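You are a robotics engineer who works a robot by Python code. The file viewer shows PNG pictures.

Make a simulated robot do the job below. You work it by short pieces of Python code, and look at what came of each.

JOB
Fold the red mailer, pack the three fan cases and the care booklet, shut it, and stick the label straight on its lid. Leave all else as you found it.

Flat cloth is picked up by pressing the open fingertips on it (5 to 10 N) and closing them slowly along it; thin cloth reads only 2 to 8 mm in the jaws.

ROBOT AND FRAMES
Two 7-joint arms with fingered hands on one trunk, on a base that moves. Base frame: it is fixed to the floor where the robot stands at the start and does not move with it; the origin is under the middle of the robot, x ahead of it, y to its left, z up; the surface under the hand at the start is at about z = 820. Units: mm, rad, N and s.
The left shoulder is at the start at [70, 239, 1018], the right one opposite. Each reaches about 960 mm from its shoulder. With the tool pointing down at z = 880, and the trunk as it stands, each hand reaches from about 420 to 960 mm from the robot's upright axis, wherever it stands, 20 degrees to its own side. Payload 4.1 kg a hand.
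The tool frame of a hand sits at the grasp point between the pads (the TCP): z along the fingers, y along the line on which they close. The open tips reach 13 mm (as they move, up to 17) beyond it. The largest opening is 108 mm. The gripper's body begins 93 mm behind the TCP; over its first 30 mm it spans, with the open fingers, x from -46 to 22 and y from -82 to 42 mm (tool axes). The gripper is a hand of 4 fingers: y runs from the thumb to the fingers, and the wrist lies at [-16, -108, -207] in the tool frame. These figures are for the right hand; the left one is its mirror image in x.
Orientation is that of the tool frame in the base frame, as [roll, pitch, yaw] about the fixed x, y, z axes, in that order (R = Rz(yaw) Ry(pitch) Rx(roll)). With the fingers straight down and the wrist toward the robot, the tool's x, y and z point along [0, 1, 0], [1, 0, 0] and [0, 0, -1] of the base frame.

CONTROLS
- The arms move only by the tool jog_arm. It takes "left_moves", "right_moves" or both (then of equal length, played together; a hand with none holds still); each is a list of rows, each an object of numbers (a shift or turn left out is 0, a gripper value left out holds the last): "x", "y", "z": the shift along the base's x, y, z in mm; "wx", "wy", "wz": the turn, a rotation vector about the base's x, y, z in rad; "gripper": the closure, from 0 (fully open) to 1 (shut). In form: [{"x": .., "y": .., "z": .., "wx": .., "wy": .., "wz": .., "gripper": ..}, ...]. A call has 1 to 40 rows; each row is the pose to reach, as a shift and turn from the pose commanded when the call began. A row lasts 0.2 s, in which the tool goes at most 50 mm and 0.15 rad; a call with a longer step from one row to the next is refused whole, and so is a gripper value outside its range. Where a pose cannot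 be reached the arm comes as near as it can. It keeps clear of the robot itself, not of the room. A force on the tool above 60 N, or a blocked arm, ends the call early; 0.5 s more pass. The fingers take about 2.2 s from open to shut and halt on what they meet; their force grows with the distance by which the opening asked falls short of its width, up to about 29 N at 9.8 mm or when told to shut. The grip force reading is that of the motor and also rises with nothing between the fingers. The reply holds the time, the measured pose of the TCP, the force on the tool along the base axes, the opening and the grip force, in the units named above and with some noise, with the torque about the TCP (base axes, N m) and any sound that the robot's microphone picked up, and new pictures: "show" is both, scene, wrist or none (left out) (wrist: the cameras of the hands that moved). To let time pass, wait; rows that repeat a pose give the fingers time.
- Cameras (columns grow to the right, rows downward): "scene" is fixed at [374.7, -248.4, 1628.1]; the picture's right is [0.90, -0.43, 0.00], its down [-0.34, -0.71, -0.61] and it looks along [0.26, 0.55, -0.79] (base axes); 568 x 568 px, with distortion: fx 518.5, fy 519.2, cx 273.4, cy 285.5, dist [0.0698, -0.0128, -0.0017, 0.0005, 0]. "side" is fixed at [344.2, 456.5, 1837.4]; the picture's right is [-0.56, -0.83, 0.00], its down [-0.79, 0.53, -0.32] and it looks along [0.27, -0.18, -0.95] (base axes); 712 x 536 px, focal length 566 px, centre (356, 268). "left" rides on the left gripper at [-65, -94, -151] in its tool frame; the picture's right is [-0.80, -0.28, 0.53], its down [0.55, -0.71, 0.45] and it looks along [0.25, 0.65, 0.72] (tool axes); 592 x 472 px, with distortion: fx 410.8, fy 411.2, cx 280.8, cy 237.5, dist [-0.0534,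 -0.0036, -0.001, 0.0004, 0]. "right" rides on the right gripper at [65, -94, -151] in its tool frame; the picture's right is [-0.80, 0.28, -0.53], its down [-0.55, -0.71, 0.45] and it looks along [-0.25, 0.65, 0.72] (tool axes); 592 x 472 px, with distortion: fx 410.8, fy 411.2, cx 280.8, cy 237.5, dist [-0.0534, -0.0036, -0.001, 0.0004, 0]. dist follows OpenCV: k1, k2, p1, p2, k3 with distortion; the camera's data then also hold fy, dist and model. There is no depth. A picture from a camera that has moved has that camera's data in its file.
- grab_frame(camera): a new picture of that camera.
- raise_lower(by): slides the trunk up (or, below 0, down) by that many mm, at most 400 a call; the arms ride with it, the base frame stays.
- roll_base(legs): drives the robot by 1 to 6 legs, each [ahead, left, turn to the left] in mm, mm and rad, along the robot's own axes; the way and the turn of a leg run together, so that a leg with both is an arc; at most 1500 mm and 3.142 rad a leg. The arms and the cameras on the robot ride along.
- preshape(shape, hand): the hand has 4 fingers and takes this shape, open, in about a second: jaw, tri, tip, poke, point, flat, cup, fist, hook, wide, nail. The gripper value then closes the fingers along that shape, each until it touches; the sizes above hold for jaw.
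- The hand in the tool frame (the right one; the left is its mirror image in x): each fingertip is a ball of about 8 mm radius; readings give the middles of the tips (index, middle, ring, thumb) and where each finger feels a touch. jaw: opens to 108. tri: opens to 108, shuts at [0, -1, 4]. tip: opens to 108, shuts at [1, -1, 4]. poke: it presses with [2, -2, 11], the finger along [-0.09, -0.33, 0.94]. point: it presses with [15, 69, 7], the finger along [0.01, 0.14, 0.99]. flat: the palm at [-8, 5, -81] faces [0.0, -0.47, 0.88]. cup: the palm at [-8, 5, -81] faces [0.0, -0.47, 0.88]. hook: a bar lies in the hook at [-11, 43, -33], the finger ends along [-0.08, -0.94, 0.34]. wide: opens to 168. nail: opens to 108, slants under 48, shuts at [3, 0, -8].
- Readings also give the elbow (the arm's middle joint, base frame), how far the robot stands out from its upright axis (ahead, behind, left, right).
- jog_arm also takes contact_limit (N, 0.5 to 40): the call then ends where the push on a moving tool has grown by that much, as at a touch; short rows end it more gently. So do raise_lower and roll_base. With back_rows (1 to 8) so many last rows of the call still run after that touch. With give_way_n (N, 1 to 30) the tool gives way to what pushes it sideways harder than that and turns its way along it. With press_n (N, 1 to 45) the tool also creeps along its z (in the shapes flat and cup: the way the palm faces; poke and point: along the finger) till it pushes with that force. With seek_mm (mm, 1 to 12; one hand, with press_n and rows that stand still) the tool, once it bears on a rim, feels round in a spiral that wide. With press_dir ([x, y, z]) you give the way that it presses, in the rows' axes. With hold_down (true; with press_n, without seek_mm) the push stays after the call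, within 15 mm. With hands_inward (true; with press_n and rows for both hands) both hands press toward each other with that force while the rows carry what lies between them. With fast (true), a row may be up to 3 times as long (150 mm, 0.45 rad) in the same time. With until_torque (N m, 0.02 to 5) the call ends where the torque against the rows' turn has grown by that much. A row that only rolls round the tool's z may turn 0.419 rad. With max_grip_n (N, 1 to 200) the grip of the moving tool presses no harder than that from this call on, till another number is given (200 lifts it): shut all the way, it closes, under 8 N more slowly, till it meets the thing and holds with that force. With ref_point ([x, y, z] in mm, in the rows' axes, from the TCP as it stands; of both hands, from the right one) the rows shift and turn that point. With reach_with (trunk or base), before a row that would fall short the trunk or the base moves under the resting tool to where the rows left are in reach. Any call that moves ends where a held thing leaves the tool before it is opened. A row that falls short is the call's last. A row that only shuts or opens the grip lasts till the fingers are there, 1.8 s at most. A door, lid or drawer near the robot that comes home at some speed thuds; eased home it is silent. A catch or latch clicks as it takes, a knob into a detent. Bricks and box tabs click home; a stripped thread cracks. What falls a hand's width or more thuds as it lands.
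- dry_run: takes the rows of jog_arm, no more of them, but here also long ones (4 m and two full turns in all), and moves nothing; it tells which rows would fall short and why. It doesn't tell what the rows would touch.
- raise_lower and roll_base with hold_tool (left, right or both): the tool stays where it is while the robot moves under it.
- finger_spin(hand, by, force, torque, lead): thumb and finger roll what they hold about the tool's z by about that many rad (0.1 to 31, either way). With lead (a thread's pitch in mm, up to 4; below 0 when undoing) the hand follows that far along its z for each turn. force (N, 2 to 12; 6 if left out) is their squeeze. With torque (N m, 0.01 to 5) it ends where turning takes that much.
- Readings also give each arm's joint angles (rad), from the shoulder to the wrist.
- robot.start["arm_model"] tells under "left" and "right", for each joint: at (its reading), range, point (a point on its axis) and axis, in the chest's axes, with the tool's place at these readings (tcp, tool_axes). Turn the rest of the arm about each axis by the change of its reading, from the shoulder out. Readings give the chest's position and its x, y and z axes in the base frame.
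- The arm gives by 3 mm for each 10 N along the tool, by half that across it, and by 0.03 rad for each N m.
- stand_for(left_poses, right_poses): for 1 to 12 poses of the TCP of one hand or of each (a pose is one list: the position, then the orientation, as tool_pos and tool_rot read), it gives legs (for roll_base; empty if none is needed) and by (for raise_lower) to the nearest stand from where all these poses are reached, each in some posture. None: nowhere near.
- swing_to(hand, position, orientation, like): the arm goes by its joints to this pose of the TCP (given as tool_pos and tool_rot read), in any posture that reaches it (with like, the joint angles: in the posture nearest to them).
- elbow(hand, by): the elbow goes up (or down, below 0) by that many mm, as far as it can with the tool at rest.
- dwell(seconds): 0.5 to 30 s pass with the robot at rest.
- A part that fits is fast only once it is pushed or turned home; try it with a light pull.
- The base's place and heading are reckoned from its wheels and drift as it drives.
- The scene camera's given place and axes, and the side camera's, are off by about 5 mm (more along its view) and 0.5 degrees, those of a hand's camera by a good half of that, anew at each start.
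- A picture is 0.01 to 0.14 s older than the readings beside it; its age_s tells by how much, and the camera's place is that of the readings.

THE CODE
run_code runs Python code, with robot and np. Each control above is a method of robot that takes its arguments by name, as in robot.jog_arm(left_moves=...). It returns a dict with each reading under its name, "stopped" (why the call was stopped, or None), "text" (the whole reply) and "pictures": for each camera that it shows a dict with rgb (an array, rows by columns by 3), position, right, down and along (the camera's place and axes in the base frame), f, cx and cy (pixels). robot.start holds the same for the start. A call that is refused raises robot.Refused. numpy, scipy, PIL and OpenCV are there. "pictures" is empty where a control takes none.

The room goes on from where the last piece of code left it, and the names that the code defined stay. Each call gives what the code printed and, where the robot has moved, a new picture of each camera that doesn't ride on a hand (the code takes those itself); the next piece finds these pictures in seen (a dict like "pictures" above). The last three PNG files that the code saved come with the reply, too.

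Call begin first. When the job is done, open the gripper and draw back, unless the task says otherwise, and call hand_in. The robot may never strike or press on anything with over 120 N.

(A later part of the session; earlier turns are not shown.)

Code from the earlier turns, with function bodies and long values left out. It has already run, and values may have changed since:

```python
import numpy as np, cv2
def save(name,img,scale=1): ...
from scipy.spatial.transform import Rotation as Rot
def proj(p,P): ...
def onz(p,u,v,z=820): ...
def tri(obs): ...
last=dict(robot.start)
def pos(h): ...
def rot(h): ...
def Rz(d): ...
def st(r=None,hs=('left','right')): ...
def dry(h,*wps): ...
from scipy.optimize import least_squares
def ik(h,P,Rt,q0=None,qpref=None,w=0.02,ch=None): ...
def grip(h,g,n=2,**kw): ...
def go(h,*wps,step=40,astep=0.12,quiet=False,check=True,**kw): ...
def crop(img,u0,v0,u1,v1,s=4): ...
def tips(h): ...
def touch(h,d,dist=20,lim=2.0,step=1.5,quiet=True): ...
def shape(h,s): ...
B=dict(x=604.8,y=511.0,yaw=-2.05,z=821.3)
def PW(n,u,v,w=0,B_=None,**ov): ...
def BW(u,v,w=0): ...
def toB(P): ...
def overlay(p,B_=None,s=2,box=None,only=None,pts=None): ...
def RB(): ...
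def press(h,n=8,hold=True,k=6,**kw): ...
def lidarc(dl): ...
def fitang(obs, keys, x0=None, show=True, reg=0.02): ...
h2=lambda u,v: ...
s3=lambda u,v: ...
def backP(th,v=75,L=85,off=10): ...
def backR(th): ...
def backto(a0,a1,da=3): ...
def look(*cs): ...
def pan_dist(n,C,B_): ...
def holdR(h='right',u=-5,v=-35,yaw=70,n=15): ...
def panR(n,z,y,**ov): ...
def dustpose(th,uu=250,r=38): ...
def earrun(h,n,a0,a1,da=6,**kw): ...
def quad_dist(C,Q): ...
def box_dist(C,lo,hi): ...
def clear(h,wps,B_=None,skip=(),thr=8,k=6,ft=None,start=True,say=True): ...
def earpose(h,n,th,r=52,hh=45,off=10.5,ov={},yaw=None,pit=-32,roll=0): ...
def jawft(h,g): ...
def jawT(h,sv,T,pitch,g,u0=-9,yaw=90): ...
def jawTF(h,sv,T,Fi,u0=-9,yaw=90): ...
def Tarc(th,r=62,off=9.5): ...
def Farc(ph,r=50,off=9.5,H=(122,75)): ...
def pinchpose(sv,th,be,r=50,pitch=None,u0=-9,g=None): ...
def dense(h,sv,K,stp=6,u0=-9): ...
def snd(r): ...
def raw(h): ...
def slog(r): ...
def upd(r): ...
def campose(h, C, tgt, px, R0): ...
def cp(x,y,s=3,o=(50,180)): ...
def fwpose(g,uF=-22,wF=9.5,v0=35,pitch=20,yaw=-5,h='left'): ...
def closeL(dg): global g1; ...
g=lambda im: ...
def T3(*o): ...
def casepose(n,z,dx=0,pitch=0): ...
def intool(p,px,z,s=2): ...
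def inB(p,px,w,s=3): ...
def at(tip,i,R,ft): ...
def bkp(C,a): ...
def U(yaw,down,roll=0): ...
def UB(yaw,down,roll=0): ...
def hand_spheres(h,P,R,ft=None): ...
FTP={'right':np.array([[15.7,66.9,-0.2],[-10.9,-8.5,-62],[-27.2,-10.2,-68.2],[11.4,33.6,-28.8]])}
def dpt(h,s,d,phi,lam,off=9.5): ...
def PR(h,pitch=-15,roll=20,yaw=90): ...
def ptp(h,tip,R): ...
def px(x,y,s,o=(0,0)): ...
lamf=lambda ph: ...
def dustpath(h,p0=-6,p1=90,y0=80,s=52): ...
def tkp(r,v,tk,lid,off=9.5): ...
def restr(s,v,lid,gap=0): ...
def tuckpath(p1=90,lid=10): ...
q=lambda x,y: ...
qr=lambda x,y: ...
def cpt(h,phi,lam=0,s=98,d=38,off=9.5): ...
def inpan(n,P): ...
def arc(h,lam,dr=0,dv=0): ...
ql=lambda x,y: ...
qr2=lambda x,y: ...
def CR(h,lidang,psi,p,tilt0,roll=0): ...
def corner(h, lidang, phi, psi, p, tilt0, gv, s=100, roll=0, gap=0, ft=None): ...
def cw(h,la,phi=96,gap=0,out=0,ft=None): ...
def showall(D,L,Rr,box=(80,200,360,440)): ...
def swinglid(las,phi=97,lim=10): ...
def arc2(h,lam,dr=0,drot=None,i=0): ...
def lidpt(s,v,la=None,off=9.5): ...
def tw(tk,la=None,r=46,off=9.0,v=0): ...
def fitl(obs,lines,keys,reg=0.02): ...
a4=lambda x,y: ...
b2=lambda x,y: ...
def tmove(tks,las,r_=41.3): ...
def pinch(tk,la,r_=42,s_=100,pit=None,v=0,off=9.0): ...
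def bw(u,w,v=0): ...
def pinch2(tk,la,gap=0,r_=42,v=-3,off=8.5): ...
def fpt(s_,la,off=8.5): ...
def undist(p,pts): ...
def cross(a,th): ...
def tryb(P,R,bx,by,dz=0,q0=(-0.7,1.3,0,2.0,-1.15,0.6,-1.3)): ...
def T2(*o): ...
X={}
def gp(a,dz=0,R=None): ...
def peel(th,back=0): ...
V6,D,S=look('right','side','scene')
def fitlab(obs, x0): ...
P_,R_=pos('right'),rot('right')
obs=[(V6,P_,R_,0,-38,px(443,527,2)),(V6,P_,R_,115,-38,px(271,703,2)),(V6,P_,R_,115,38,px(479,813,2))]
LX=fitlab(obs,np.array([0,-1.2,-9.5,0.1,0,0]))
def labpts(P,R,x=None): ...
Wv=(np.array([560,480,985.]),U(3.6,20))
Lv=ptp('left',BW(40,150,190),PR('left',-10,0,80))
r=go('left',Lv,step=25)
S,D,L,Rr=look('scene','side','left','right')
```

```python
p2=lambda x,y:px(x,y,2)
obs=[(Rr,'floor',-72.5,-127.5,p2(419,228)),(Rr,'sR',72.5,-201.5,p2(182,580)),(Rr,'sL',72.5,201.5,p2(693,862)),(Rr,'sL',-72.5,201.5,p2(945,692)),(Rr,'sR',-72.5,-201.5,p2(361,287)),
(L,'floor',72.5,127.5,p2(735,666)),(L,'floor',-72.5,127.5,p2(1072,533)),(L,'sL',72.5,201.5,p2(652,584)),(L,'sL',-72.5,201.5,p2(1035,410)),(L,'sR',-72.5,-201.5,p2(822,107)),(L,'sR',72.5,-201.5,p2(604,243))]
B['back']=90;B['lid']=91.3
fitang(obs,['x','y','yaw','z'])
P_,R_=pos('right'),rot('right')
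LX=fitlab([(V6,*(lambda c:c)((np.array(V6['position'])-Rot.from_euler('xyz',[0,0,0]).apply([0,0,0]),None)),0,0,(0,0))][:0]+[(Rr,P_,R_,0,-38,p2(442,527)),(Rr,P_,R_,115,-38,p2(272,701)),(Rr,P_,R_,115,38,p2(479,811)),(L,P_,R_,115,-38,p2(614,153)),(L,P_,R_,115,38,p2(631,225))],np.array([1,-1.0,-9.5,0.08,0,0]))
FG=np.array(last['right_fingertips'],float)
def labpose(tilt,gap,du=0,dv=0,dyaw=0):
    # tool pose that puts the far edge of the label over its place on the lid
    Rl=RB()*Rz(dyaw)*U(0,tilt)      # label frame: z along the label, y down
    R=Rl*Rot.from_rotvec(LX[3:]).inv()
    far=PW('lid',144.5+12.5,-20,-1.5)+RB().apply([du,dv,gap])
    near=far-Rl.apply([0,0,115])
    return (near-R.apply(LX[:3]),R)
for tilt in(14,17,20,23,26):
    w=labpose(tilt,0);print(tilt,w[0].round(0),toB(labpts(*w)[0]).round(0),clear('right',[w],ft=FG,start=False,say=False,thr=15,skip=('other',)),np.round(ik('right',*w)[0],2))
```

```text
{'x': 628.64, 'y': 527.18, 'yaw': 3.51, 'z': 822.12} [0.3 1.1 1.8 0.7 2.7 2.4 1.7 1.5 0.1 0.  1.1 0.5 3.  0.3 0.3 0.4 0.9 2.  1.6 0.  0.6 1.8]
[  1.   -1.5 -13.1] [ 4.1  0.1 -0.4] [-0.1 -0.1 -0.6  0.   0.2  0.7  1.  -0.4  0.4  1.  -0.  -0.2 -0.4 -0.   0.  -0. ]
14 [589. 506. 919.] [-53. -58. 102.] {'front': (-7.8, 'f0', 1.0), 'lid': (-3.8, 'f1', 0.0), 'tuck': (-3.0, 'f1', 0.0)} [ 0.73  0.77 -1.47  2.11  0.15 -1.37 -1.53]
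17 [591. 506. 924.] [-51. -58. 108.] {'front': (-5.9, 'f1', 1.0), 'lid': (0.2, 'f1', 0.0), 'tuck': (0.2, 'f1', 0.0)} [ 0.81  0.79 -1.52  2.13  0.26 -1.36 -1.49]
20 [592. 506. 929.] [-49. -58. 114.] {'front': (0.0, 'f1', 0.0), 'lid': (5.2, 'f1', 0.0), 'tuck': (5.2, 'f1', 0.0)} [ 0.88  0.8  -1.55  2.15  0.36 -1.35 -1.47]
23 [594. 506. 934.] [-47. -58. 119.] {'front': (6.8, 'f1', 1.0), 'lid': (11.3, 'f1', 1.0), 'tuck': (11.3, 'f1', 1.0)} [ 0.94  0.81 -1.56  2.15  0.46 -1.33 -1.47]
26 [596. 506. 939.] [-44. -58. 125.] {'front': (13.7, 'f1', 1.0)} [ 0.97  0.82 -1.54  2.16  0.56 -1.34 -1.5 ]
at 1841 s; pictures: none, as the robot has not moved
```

```python
TILT=24
w1=labpose(TILT,45,du=-10);w2=labpose(TILT,10)
clear('right',[w1,w2],ft=FG)
r=go('right',w1,step=12,astep=0.05);r=go('right',w2,step=6,contact_limit=3)
Rpin=PR('left',-10,5,80)
Lv=ptp('left',BW(50,70,135),Rpin);clear('left',[Lv],ft=FTP['left'])
r=go('left',Lv,step=20)
S,D,L,Rr=look('scene','side','left','right');st();print(last['right_touch'])
def tgt(): return np.array([PW('lid',144.5+s_,v_,-1.5) for s_,v_ in((127.5,-58),(12.5,-58),(12.5,18),(127.5,18))])
save('a.png',overlay(Rr,s=2.5,box=(40,100,500,472),only=('lid',),pts=np.vstack([labpts(pos('right'),rot('right')),tgt()])),1)
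save('b.png',overlay(L,s=2.5,box=(200,0,592,400),only=('lid',),pts=np.vstack([labpts(pos('right'),rot('right')),tgt()])),1)
save('c.png',crop(D['rgb'],135,245,335,425,5),1)
```

```text
clear right {}
t 1842.0 stopped: None sound: []
  right [584.8 506.4 979.5] [-117.9    0.2  -86.6] F [0.5, -0.2, -0.4] gap 0.0 gf 12.1
t 1843.9 stopped: None sound: []
  right [594.6 505.  946.3] [-118.3    0.5  -86.5] F [0.2, 0.2, -0.5] gap 0.0 gf 11.9
clear left {}
t 1845.6 stopped: None sound: []
  left [673.6 667.5 945.1] [169.8   5.   12.8] F [0.4, 0.2, 0.3] gap 0.1 gf 0.0
t 1846.2 stopped: None sound: []
  left [673.8 667.6 945. ] [169.8   5.   12.8] F [0.1, -0.7, -0.3] gap 0.1 gf 0.1
  right [594.5 504.7 946.4] [-118.3    0.5  -86.5] F [0.6, 0.1, -0.4] gap 0.0 gf 11.8
[[9.2, -1.1, 3.2], [-10.7, -0.6, 3.0], None, [1.6, -1.1, 3.6]]
at 1846 s; pictures: scene, side, a.png, b.png, c.png
```

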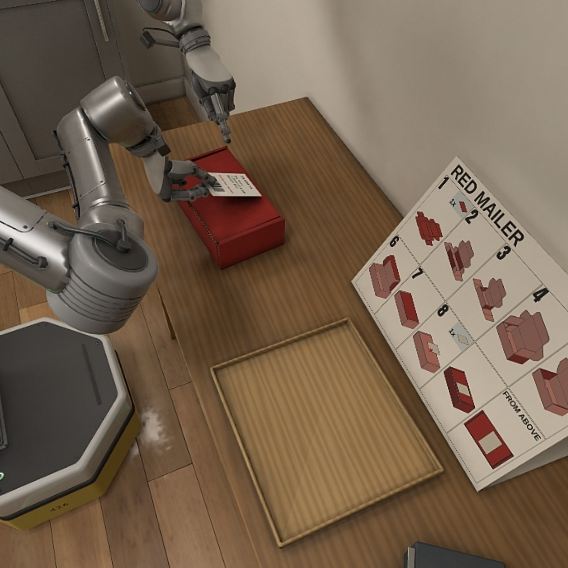

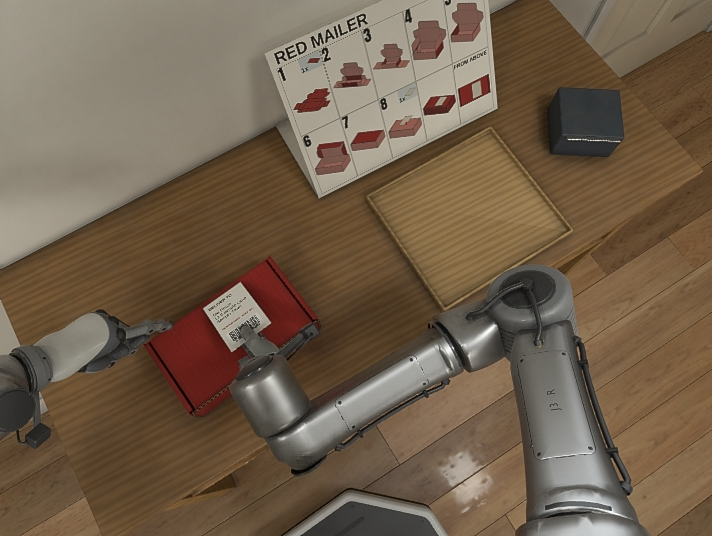

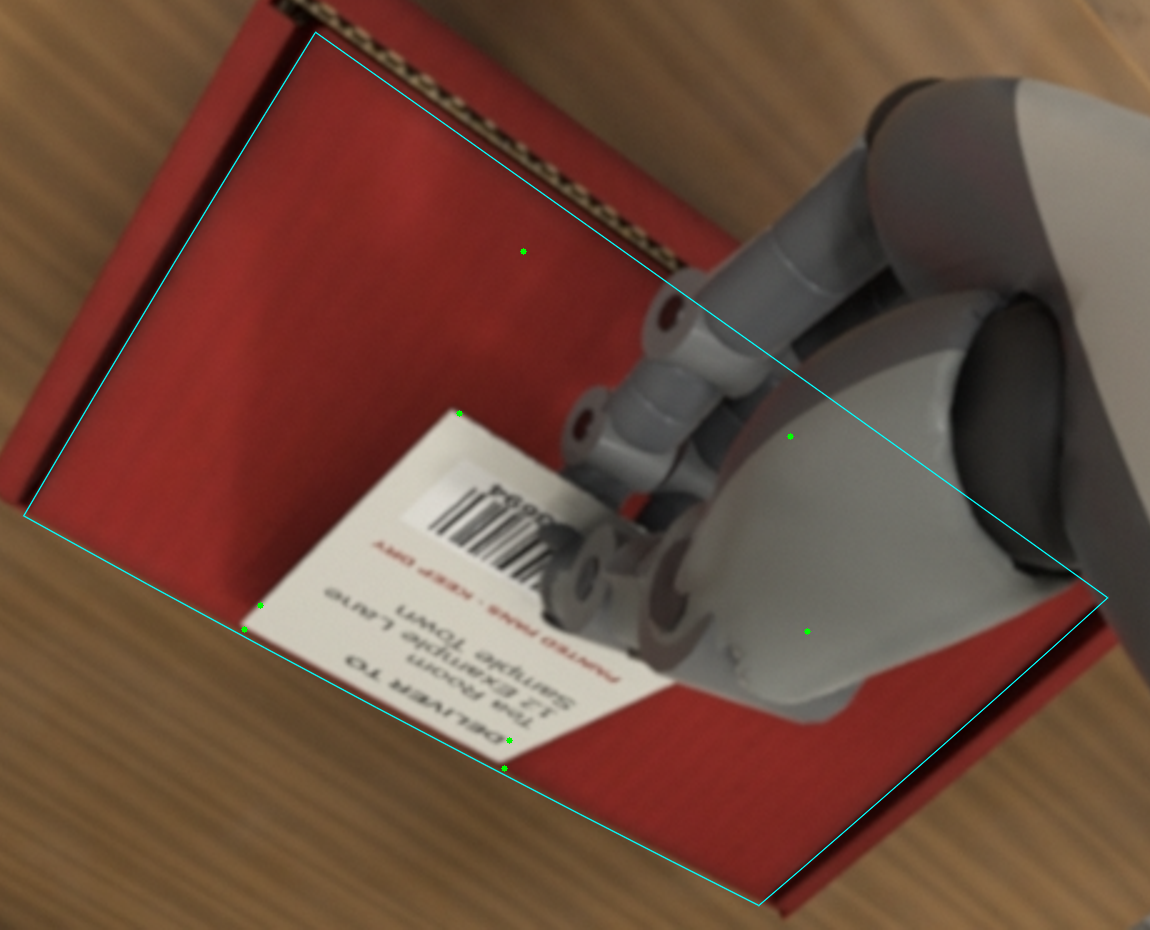

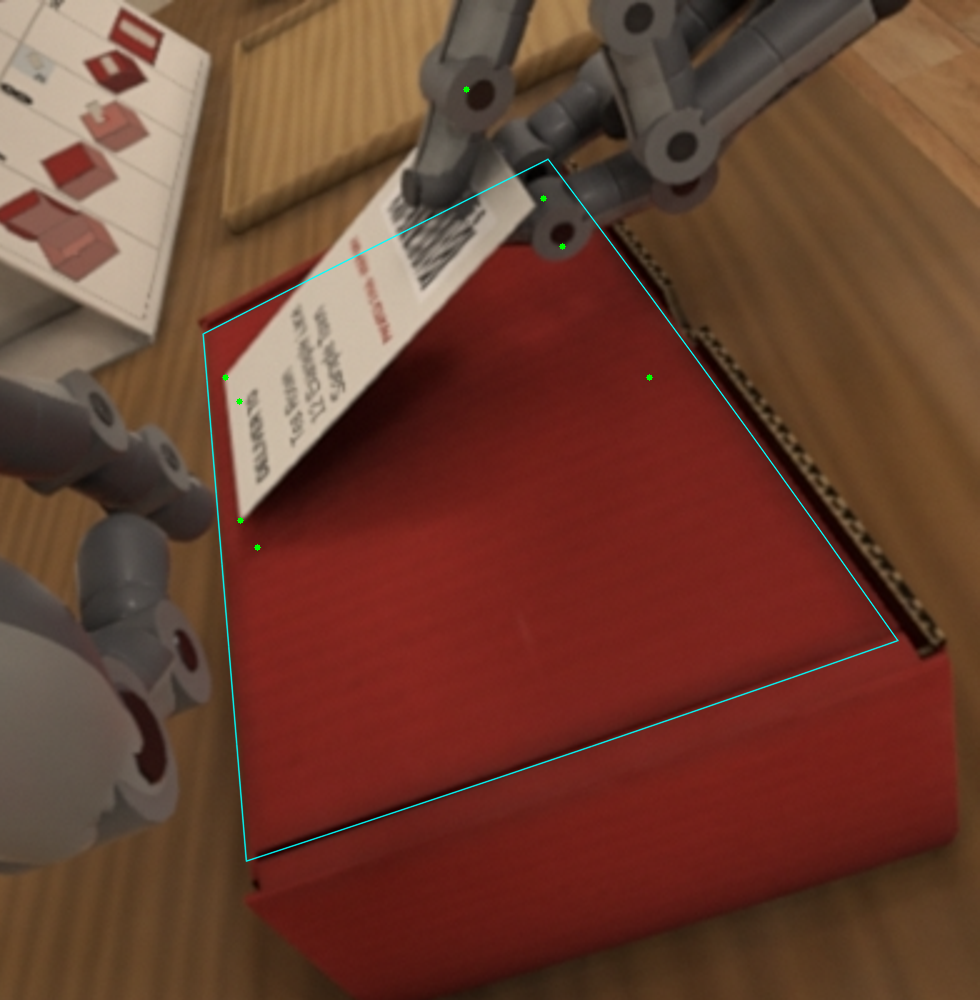

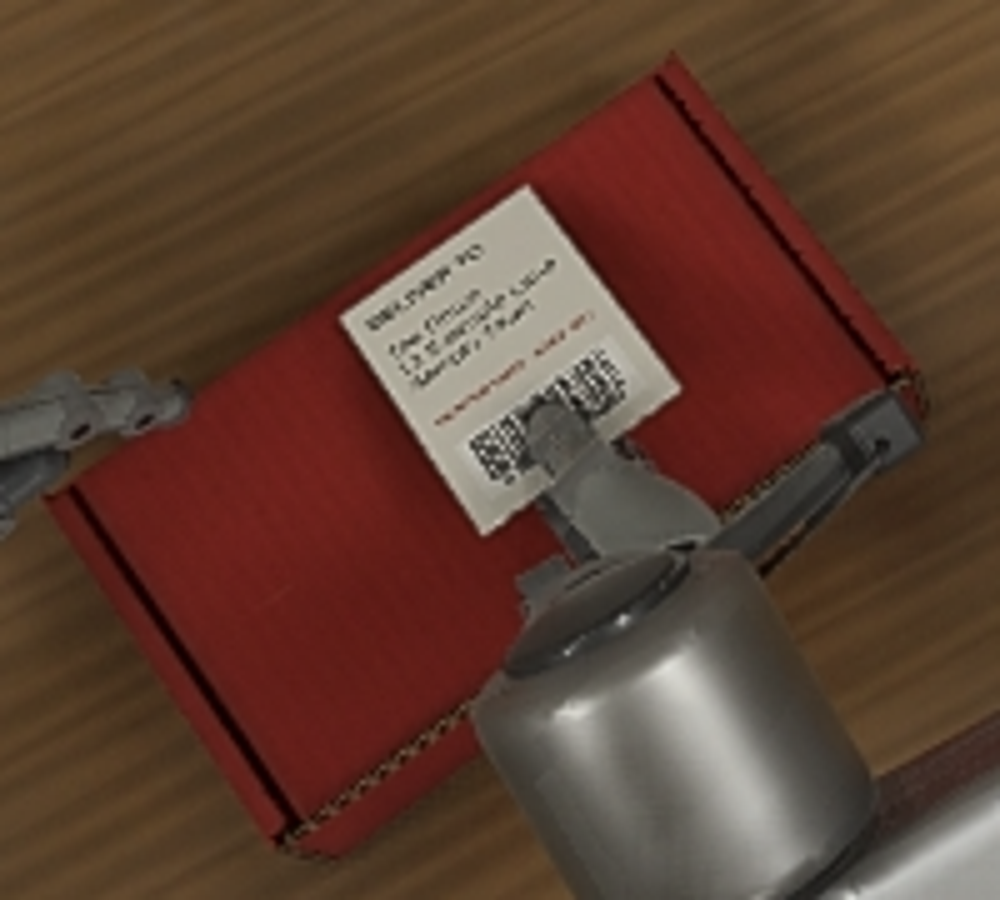

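```python
pr=lambda x,y:px(x,y,2.5,(40,100));pl=lambda x,y:px(x,y,2.5,(200,0));pd=lambda x,y:px(x,y,5,(135,245))
from scipy.ndimage import map_coordinates
def edgeline(p,A,Bp,ch,sign,w=5,n=24):
    # sub-pixel edge points near the image of the 3D segment A-Bp
    im=ch(p['rgb'].astype(float));Q=proj(p,np.linspace(A,Bp,n));t=np.gradient(Q,axis=0);t/=np.linalg.norm(t,axis=1)[:,None];nn=np.c_[-t[:,1],t[:,0]];out=[]
    ss=np.arange(-w,w+.01,.25)
    for q_,m,tt in zip(Q,nn,t):
        if not(6<q_[0]<im.shape[1]-6 and 6<q_[1]<im.shape[0]-6): continue
        v=np.mean([map_coordinates(im,[q_[1]+ss*m[1]+k*tt[1],q_[0]+ss*m[0]+k*tt[0]],order=1) for k in(-1.5,0,1.5)],0)
        gr=np.abs(np.convolve(np.gradient(v),np.hanning(9),'same'))[4:-4];j=int(np.argmax(gr));out.append(q_+m*ss[4:-4][j])
    return np.array(out)
def lineB(p,pts,z):
    Q=toB(np.array([onz(p,*q_,B['z']+z) for q_ in pts]));c=Q.mean(0);_,_,vt=np.linalg.svd(Q[:,:2]-c[:2]);return c[:2],vt[0],Q
lum=lambda im:im[...,1];red=lambda im:(im[...,0]-im[...,1]*1.3)/(im.sum(2)+20)*300
LP=labpts(pos('right'),rot('right'))
for nm,p,vs in(('R',Rr,((-115,-70),(35,112))),('L',L,((-110,-10),(35,112))),('D',D,((-115,-65),(25,60)))):
    be=np.vstack([edgeline(p,BW(73,a,73.5),BW(73,b,73.5),red,1,w=6,n=14) for a,b in vs])
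    c,d,Q=lineB(p,be,73.5);ang=np.degrees(np.arctan(-d[0]/d[1]));res=(Q[:,:2]-c)@[d[1],-d[0]]
    a_,b_=LP[1]+(LP[2]-LP[1])*.06,LP[2]+(LP[1]-LP[2])*.06
    le=edgeline(p,a_,b_,lum,1,w=5);zl=toB(LP[1:3])[:,2].mean()
    c2,d2,Q2=lineB(p,le,zl);ang2=np.degrees(np.arctan(-d2[0]/d2[1]))
    print(nm,'back edge u %.1f ang %.2f rms %.1f'%(c[0],ang,res.std()),'| label far edge u %.1f ang %.2f (w %.1f)'%(c2[0],ang2,zl))
for nm,o in(('fr',((Rr,pr(241,626)),(L,pl(226,375)))),('fl',((Rr,pr(499,763)),(L,pl(241,519))))):
    Xq,e=tri([(p,)+q_ for p,q_ in o]);print(nm,toB(Xq).round(1),np.round(e,1))
print(toB(LP).round(1))
print('side: corners',[toB(onz(D,*pd(*q_),B['z']+75)).round(1) for q_ in((46,497),(672,52),(280,845),(918,372))])
print('side: label',[toB(onz(D,*pd(*q_),z)).round(1) for q_,z in zip(((681,388),(528,185),(341,318),(484,536)),LP[:,2])])
```

```text
R back edge u 69.6 ang 0.20 rms 0.1 | label far edge u 57.9 ang 0.23 (w 84.7)
L back edge u 70.6 ang 0.10 rms 0.1 | label far edge u 59.0 ang 0.13 (w 84.7)
D back edge u 73.6 ang 0.43 rms 0.3 | label far edge u 61.7 ang 0.63 (w 84.7)
fr [ 58.3 -60.3  84.6] [0.1 0.1]
fl [58.7 15.2 83.9] [0.1 0.1]
[[-46.2 -59.4 131.7]
 [ 58.7 -59.   84.6]
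 [ 58.5  17.   84.7]
 [-46.4  16.6 131.9]]
side: corners [array([ 71.4, 127.5,  75. ]), array([  75.3, -129.4,   75. ]), array([-72.7, 125.1,  75. ]), array([ -70.8, -130.6,   75. ])]
side: label [array([-42.4, -62.4, 131.7]), array([ 61.4, -61.6,  84.6]), array([60.3, 14.9, 84.7]), array([-44.2,  13.6, 131.9])]
at 1846 s; pictures: none, as the robot has not moved
```

```python
p0=pos('right');d=RB().apply([-2,2,0])
r=go('right',(p0+d,None),(p0+d+[0,0,-6],None),(p0+d+[0,0,-10.8],None),step=1.5,contact_limit=2)
upd(robot.dwell(seconds=0.6));print(last['right_mean force'],last['right_touch'])
LP=labpts(pos('right'),rot('right'));print(toB(LP).round(1))
lz=(LP[1]+LP[2]-LP[0]-LP[3]);lz/=np.linalg.norm(lz);ln=np.cross(lz,LP[2]-LP[1]);ln/=np.linalg.norm(ln);ln*=np.sign(ln[2])
pinp=(LP[1]+LP[2])/2-lz*13+ln*8.5;print(toB(pinp))
Wp=ptp('left',pinp+[0,0,14],Rpin);clear('left',[ptp('left',pinp+[0,0,35],Rpin),Wp],ft=FTP['left'])
r=go('left',ptp('left',pinp+[0,0,35],Rpin),Wp,step=12,contact_limit=2)
S,D,L,Rr=look('scene','side','left','right');st();print(last['right_touch'],toB(tips('left')[0]))
save('a.png',overlay(Rr,s=2.5,box=(40,100,500,472),only=('lid',),pts=np.vstack([tgt()])),1)
save('b.png',overlay(L,s=2.5,box=(200,0,592,400),only=('lid',),pts=np.vstack([tgt()])),1)
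```

```text
t 1848.7 stopped: None sound: []
  right [592.7 506.2 935.6] [-118.2    0.5  -86.8] F [0.6, 0.2, -0.9] gap 0.0 gf 12.5
[-0.19, -0.17, -0.15] [[9.1, -1.6, 3.3], [-9.3, -0.6, 3.6], None, [1.1, -0.5, 3.3]]
[[-48.  -57.7 121. ]
 [ 57.  -57.4  74. ]
 [ 56.9  18.6  74.2]
 [-48.1  18.3 121.1]]
[ 48.58837545 -19.44237824  87.20204578]
clear left {}
t 1855.0 stopped: None sound: []
  left [676.5 580.5 910.2] [170.    5.   12.3] F [-0.5, -0.6, -0.3] gap 0.1 gf 0.0
t 1855.6 stopped: None sound: []
  left [676.5 580.4 910.1] [169.9   5.1  12.3] F [0.7, -0.3, 0.0] gap 0.1 gf 0.1
  right [592.4 506.1 935. ] [-118.2    0.5  -86.5] F [0.8, 0.1, 0.7] gap 0.0 gf 11.9
[[9.1, -1.6, 5.2], [-9.8, -1.7, 3.4], None, [1.3, -1.3, 3.4]] [ 47.45193122 -18.52547321 101.09471234]
at 1856 s; pictures: scene, side, a.png, b.png
```

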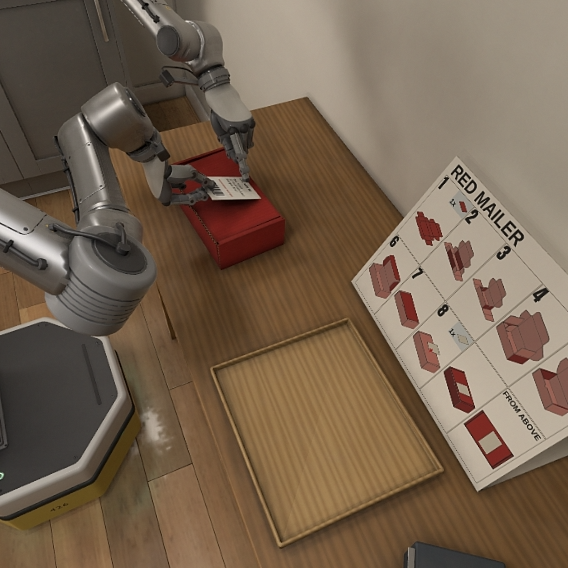

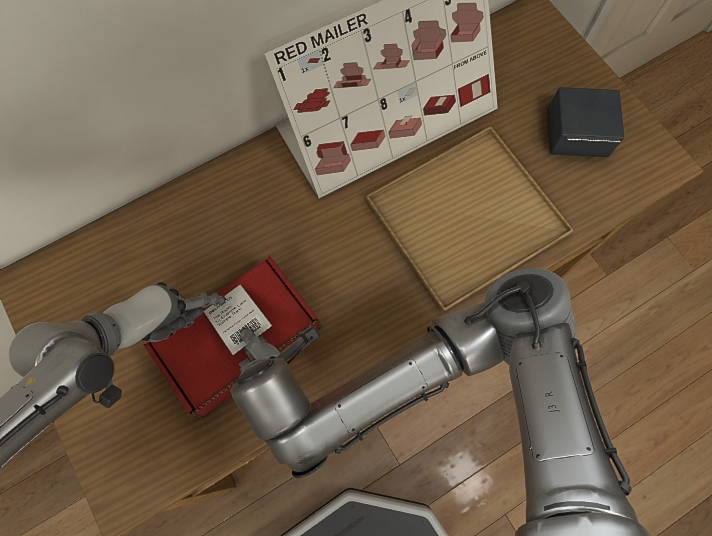

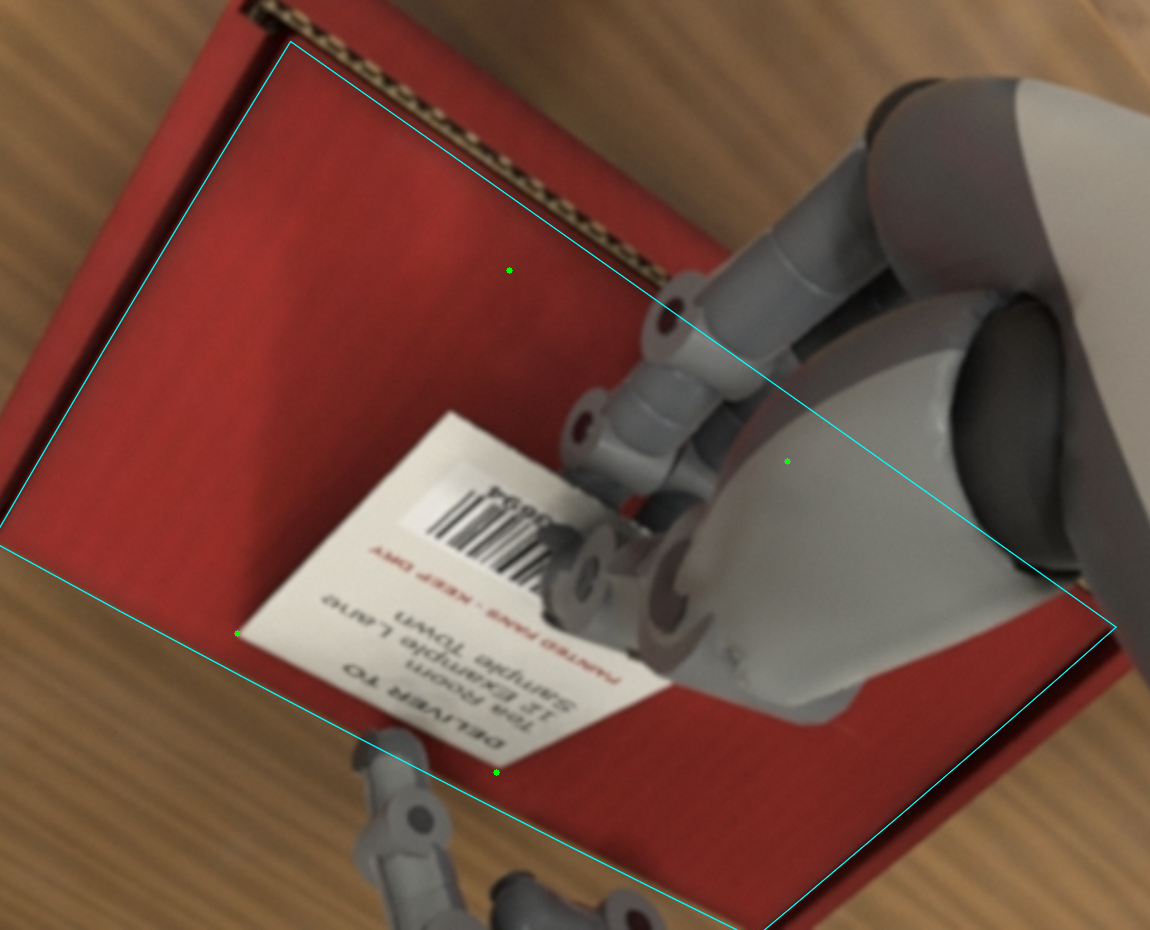

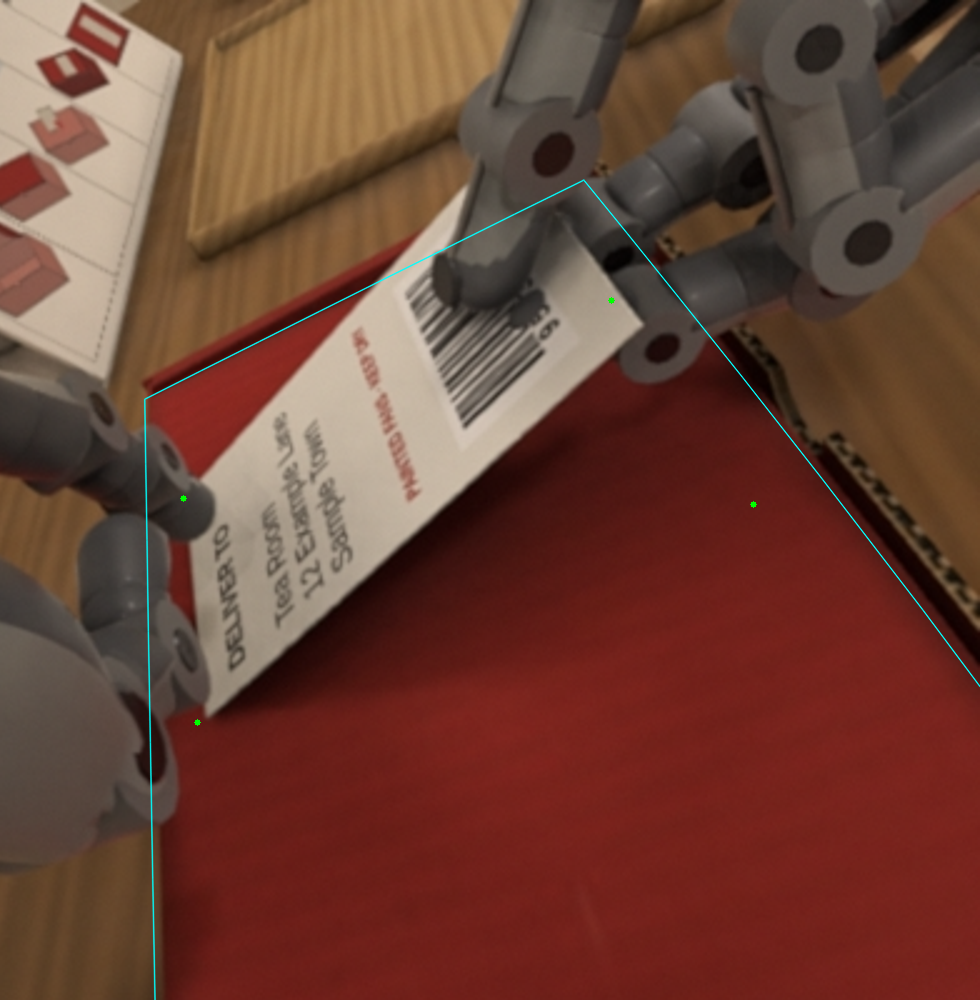

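```python
r=touch('left',[0,0,-1],18,lim=1.2,step=1.0);print(r['stopped'],last['left_touch'],toB(tips('left')[0]).round(1))
r=press('left',3,hold=True,k=6);print(r['stopped'],last['left_wrist_force'],toB(tips('left')[0]).round(1))
upd(robot.dwell(seconds=0.6));print(last['left_mean force'],last['right_mean force'])
S,D,L,Rr=look('scene','side','left','right')
save('a.png',overlay(Rr,s=2.5,box=(40,100,500,472),only=('lid',),pts=np.vstack([tgt()])),1)
r=grip('right',0.9,3)
upd(robot.dwell(seconds=0.8));print(last['left_mean force'],last['right_mean force'],last['right_touch'],last['right_fingertips'],toB(tips('left')[0]).round(1))
S,D,L,Rr=look('scene','side','left','right');st()
save('b.png',overlay(L,s=2.5,box=(200,0,592,400),only=('lid',),pts=np.vstack([tgt()])),1)
save('c.png',overlay(Rr,s=2.5,box=(40,100,500,472),only=('lid',),pts=np.vstack([tgt()])),1)
```

```text
stopped in row 18 (left hand): the force on the tool changed by as much as was asked; the commanded pose now lies on the row's line, as far along as the tool got [[-17.2, 66.2, 6.2], None, None, None] [ 45.6 -16.3  87.4]
None [0.6, 1.2, 2.4] [ 44.9 -17.9  85.2]
[0.37, 0.64, 2.6] [-0.46, -0.16, -0.39]
[0.89, -0.32, 2.86] [-0.6, -0.37, -0.46] None [[9.4, 13.6, 5.3], [-10.0, 14.4, 3.5], [-26.8, -8.1, -60.5], [0.6, -13.3, 3.1]] [ 46.1 -17.7  84.9]
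t 1866.4 stopped: None sound: []
  left [674.6 580.3 893.1] [169.8   5.   12.5] F [0.7, 0.0, 3.7] gap 103.9 gf 0.1
  right [593.7 507.  936.5] [-118.2    0.5  -86.5] F [-0.4, -0.1, -0.6] gap 11.3 gf 0.1
at 1866 s; pictures: scene, side, a.png, b.png, c.png
```

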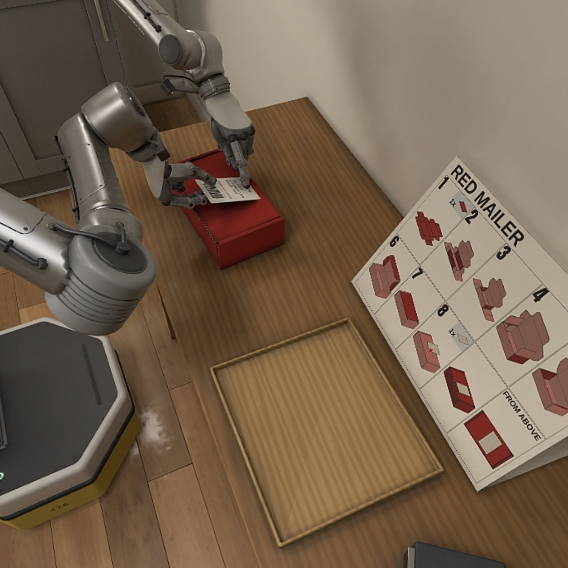

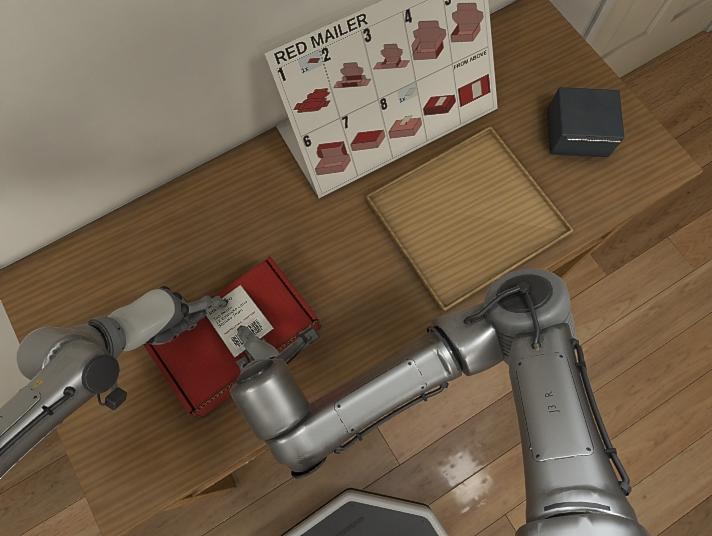

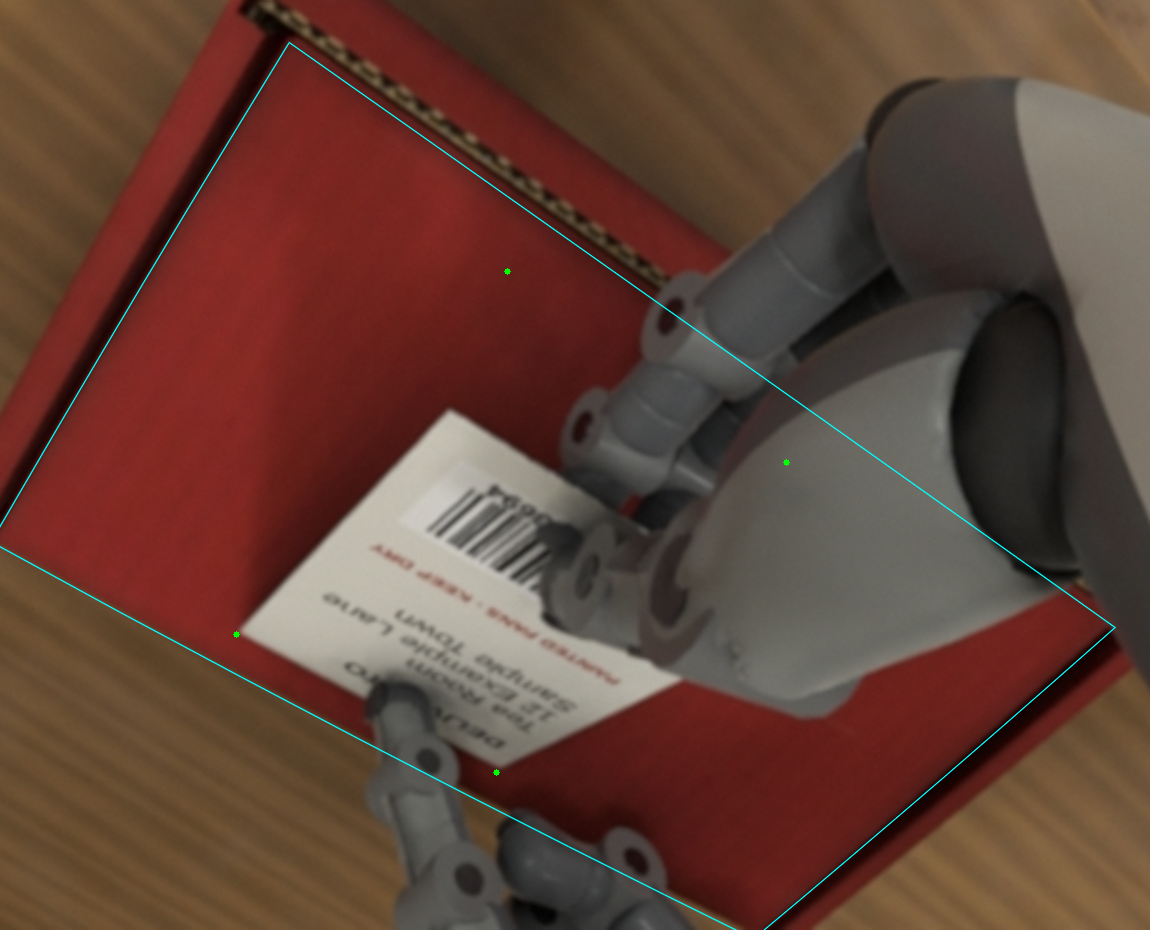

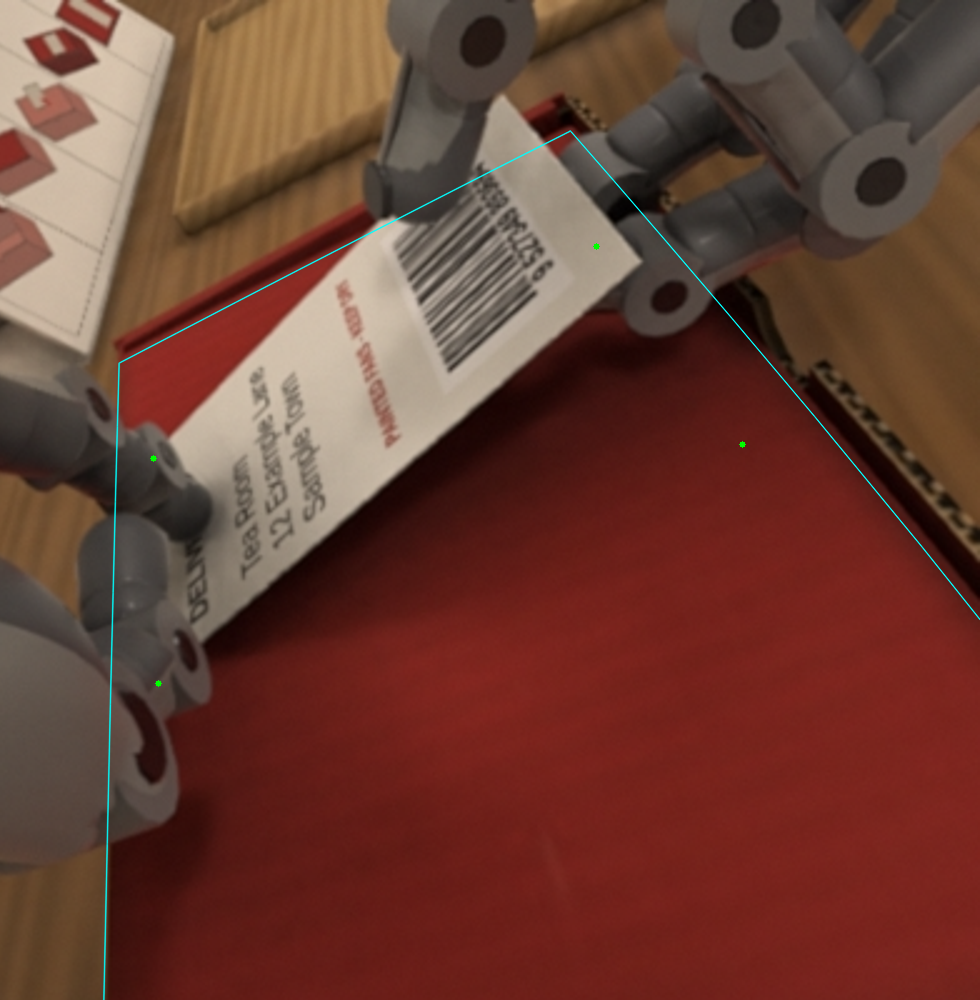

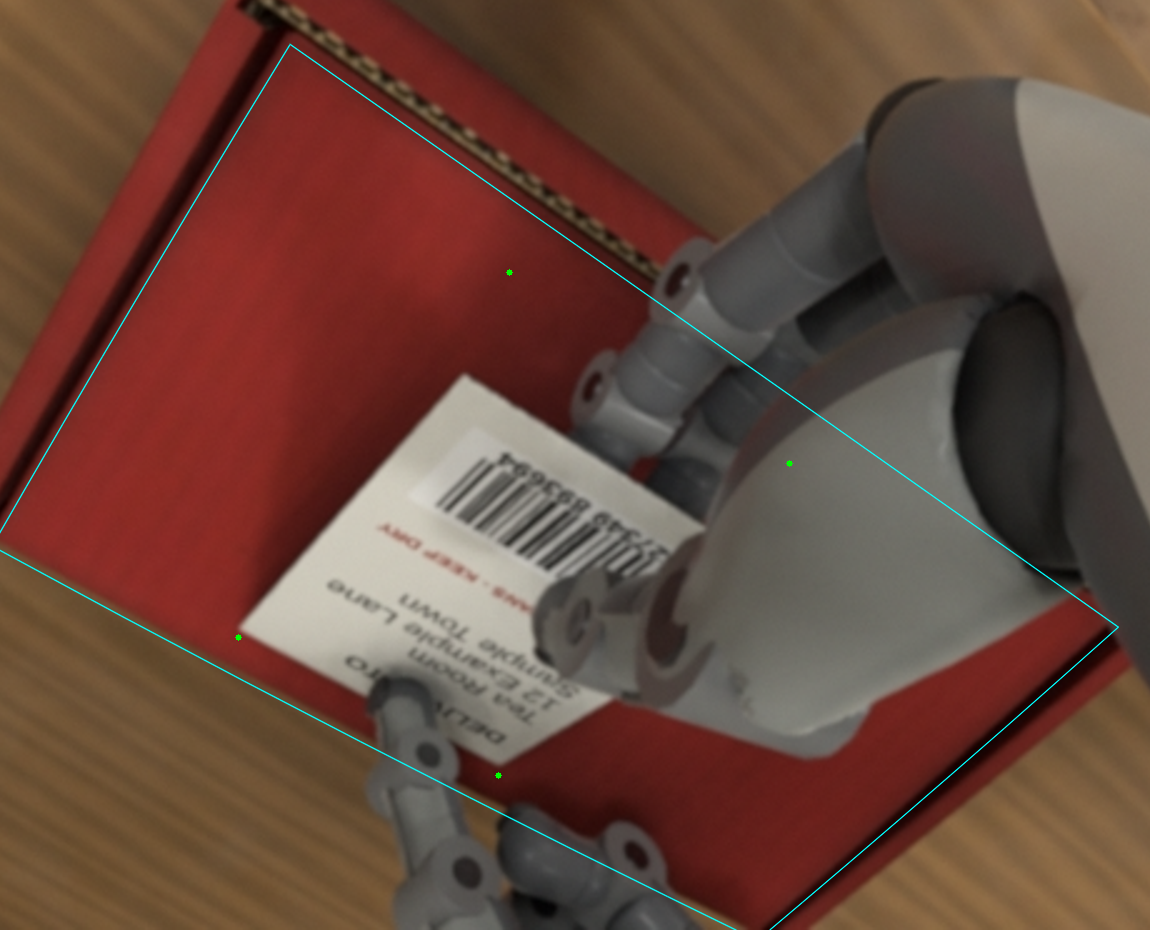

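```python
p0=pos('right')
W=[(p0+RB().apply(d),None) for d in([-6,0,-1],[-12,0,-6],[-18,0,-9],[-26,0,-9],[-40,0,-5])]
clear('right',[(w[0],rot('right')) for w in W],ft=last['right_fingertips'],skip=('other',))
r=go('right',*W,step=1.5,contact_limit=3)
upd(robot.dwell(seconds=1.0));print(last['left_mean force'],last['right_mean force'],last['right_touch'],toB(tips('left')[0]).round(1))
S,D,L,Rr=look('scene','side','left','right');st()
save('b.png',overlay(L,s=2.5,box=(200,0,592,400),only=('lid',),pts=np.vstack([tgt()])),1)
save('c.png',overlay(Rr,s=2.5,box=(0,100,460,472),only=('lid',),pts=np.vstack([tgt()])),1)
save('a.png',crop(D['rgb'],135,245,335,425,5),1)
```

```text
clear right {'front': (4.0, 'f0', 2.0), 'lid': (7.0, 'f0', 3.0), 'tuck': (7.0, 'f0', 3.0)}
t 1873.3 stopped: None sound: []
  right [554.2 504.6 931.8] [-118.2    0.5  -86.5] F [0.6, 0.6, -0.2] gap 10.7 gf 0.1
[-0.29, -0.02, 2.6] [0.16, 0.16, -0.02] None [ 46.5 -18.2  79.3]
t 1874.9 stopped: None sound: []
  left [675.4 580.7 887.7] [169.7   4.9  12.3] F [0.1, -0.3, 2.2] gap 103.6 gf 0.0
  right [554.2 504.6 931.8] [-118.2    0.5  -86.5] F [-0.5, 0.5, -0.5] gap 10.7 gf 0.0
at 1875 s; pictures: scene, side, b.png, c.png, a.png
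```

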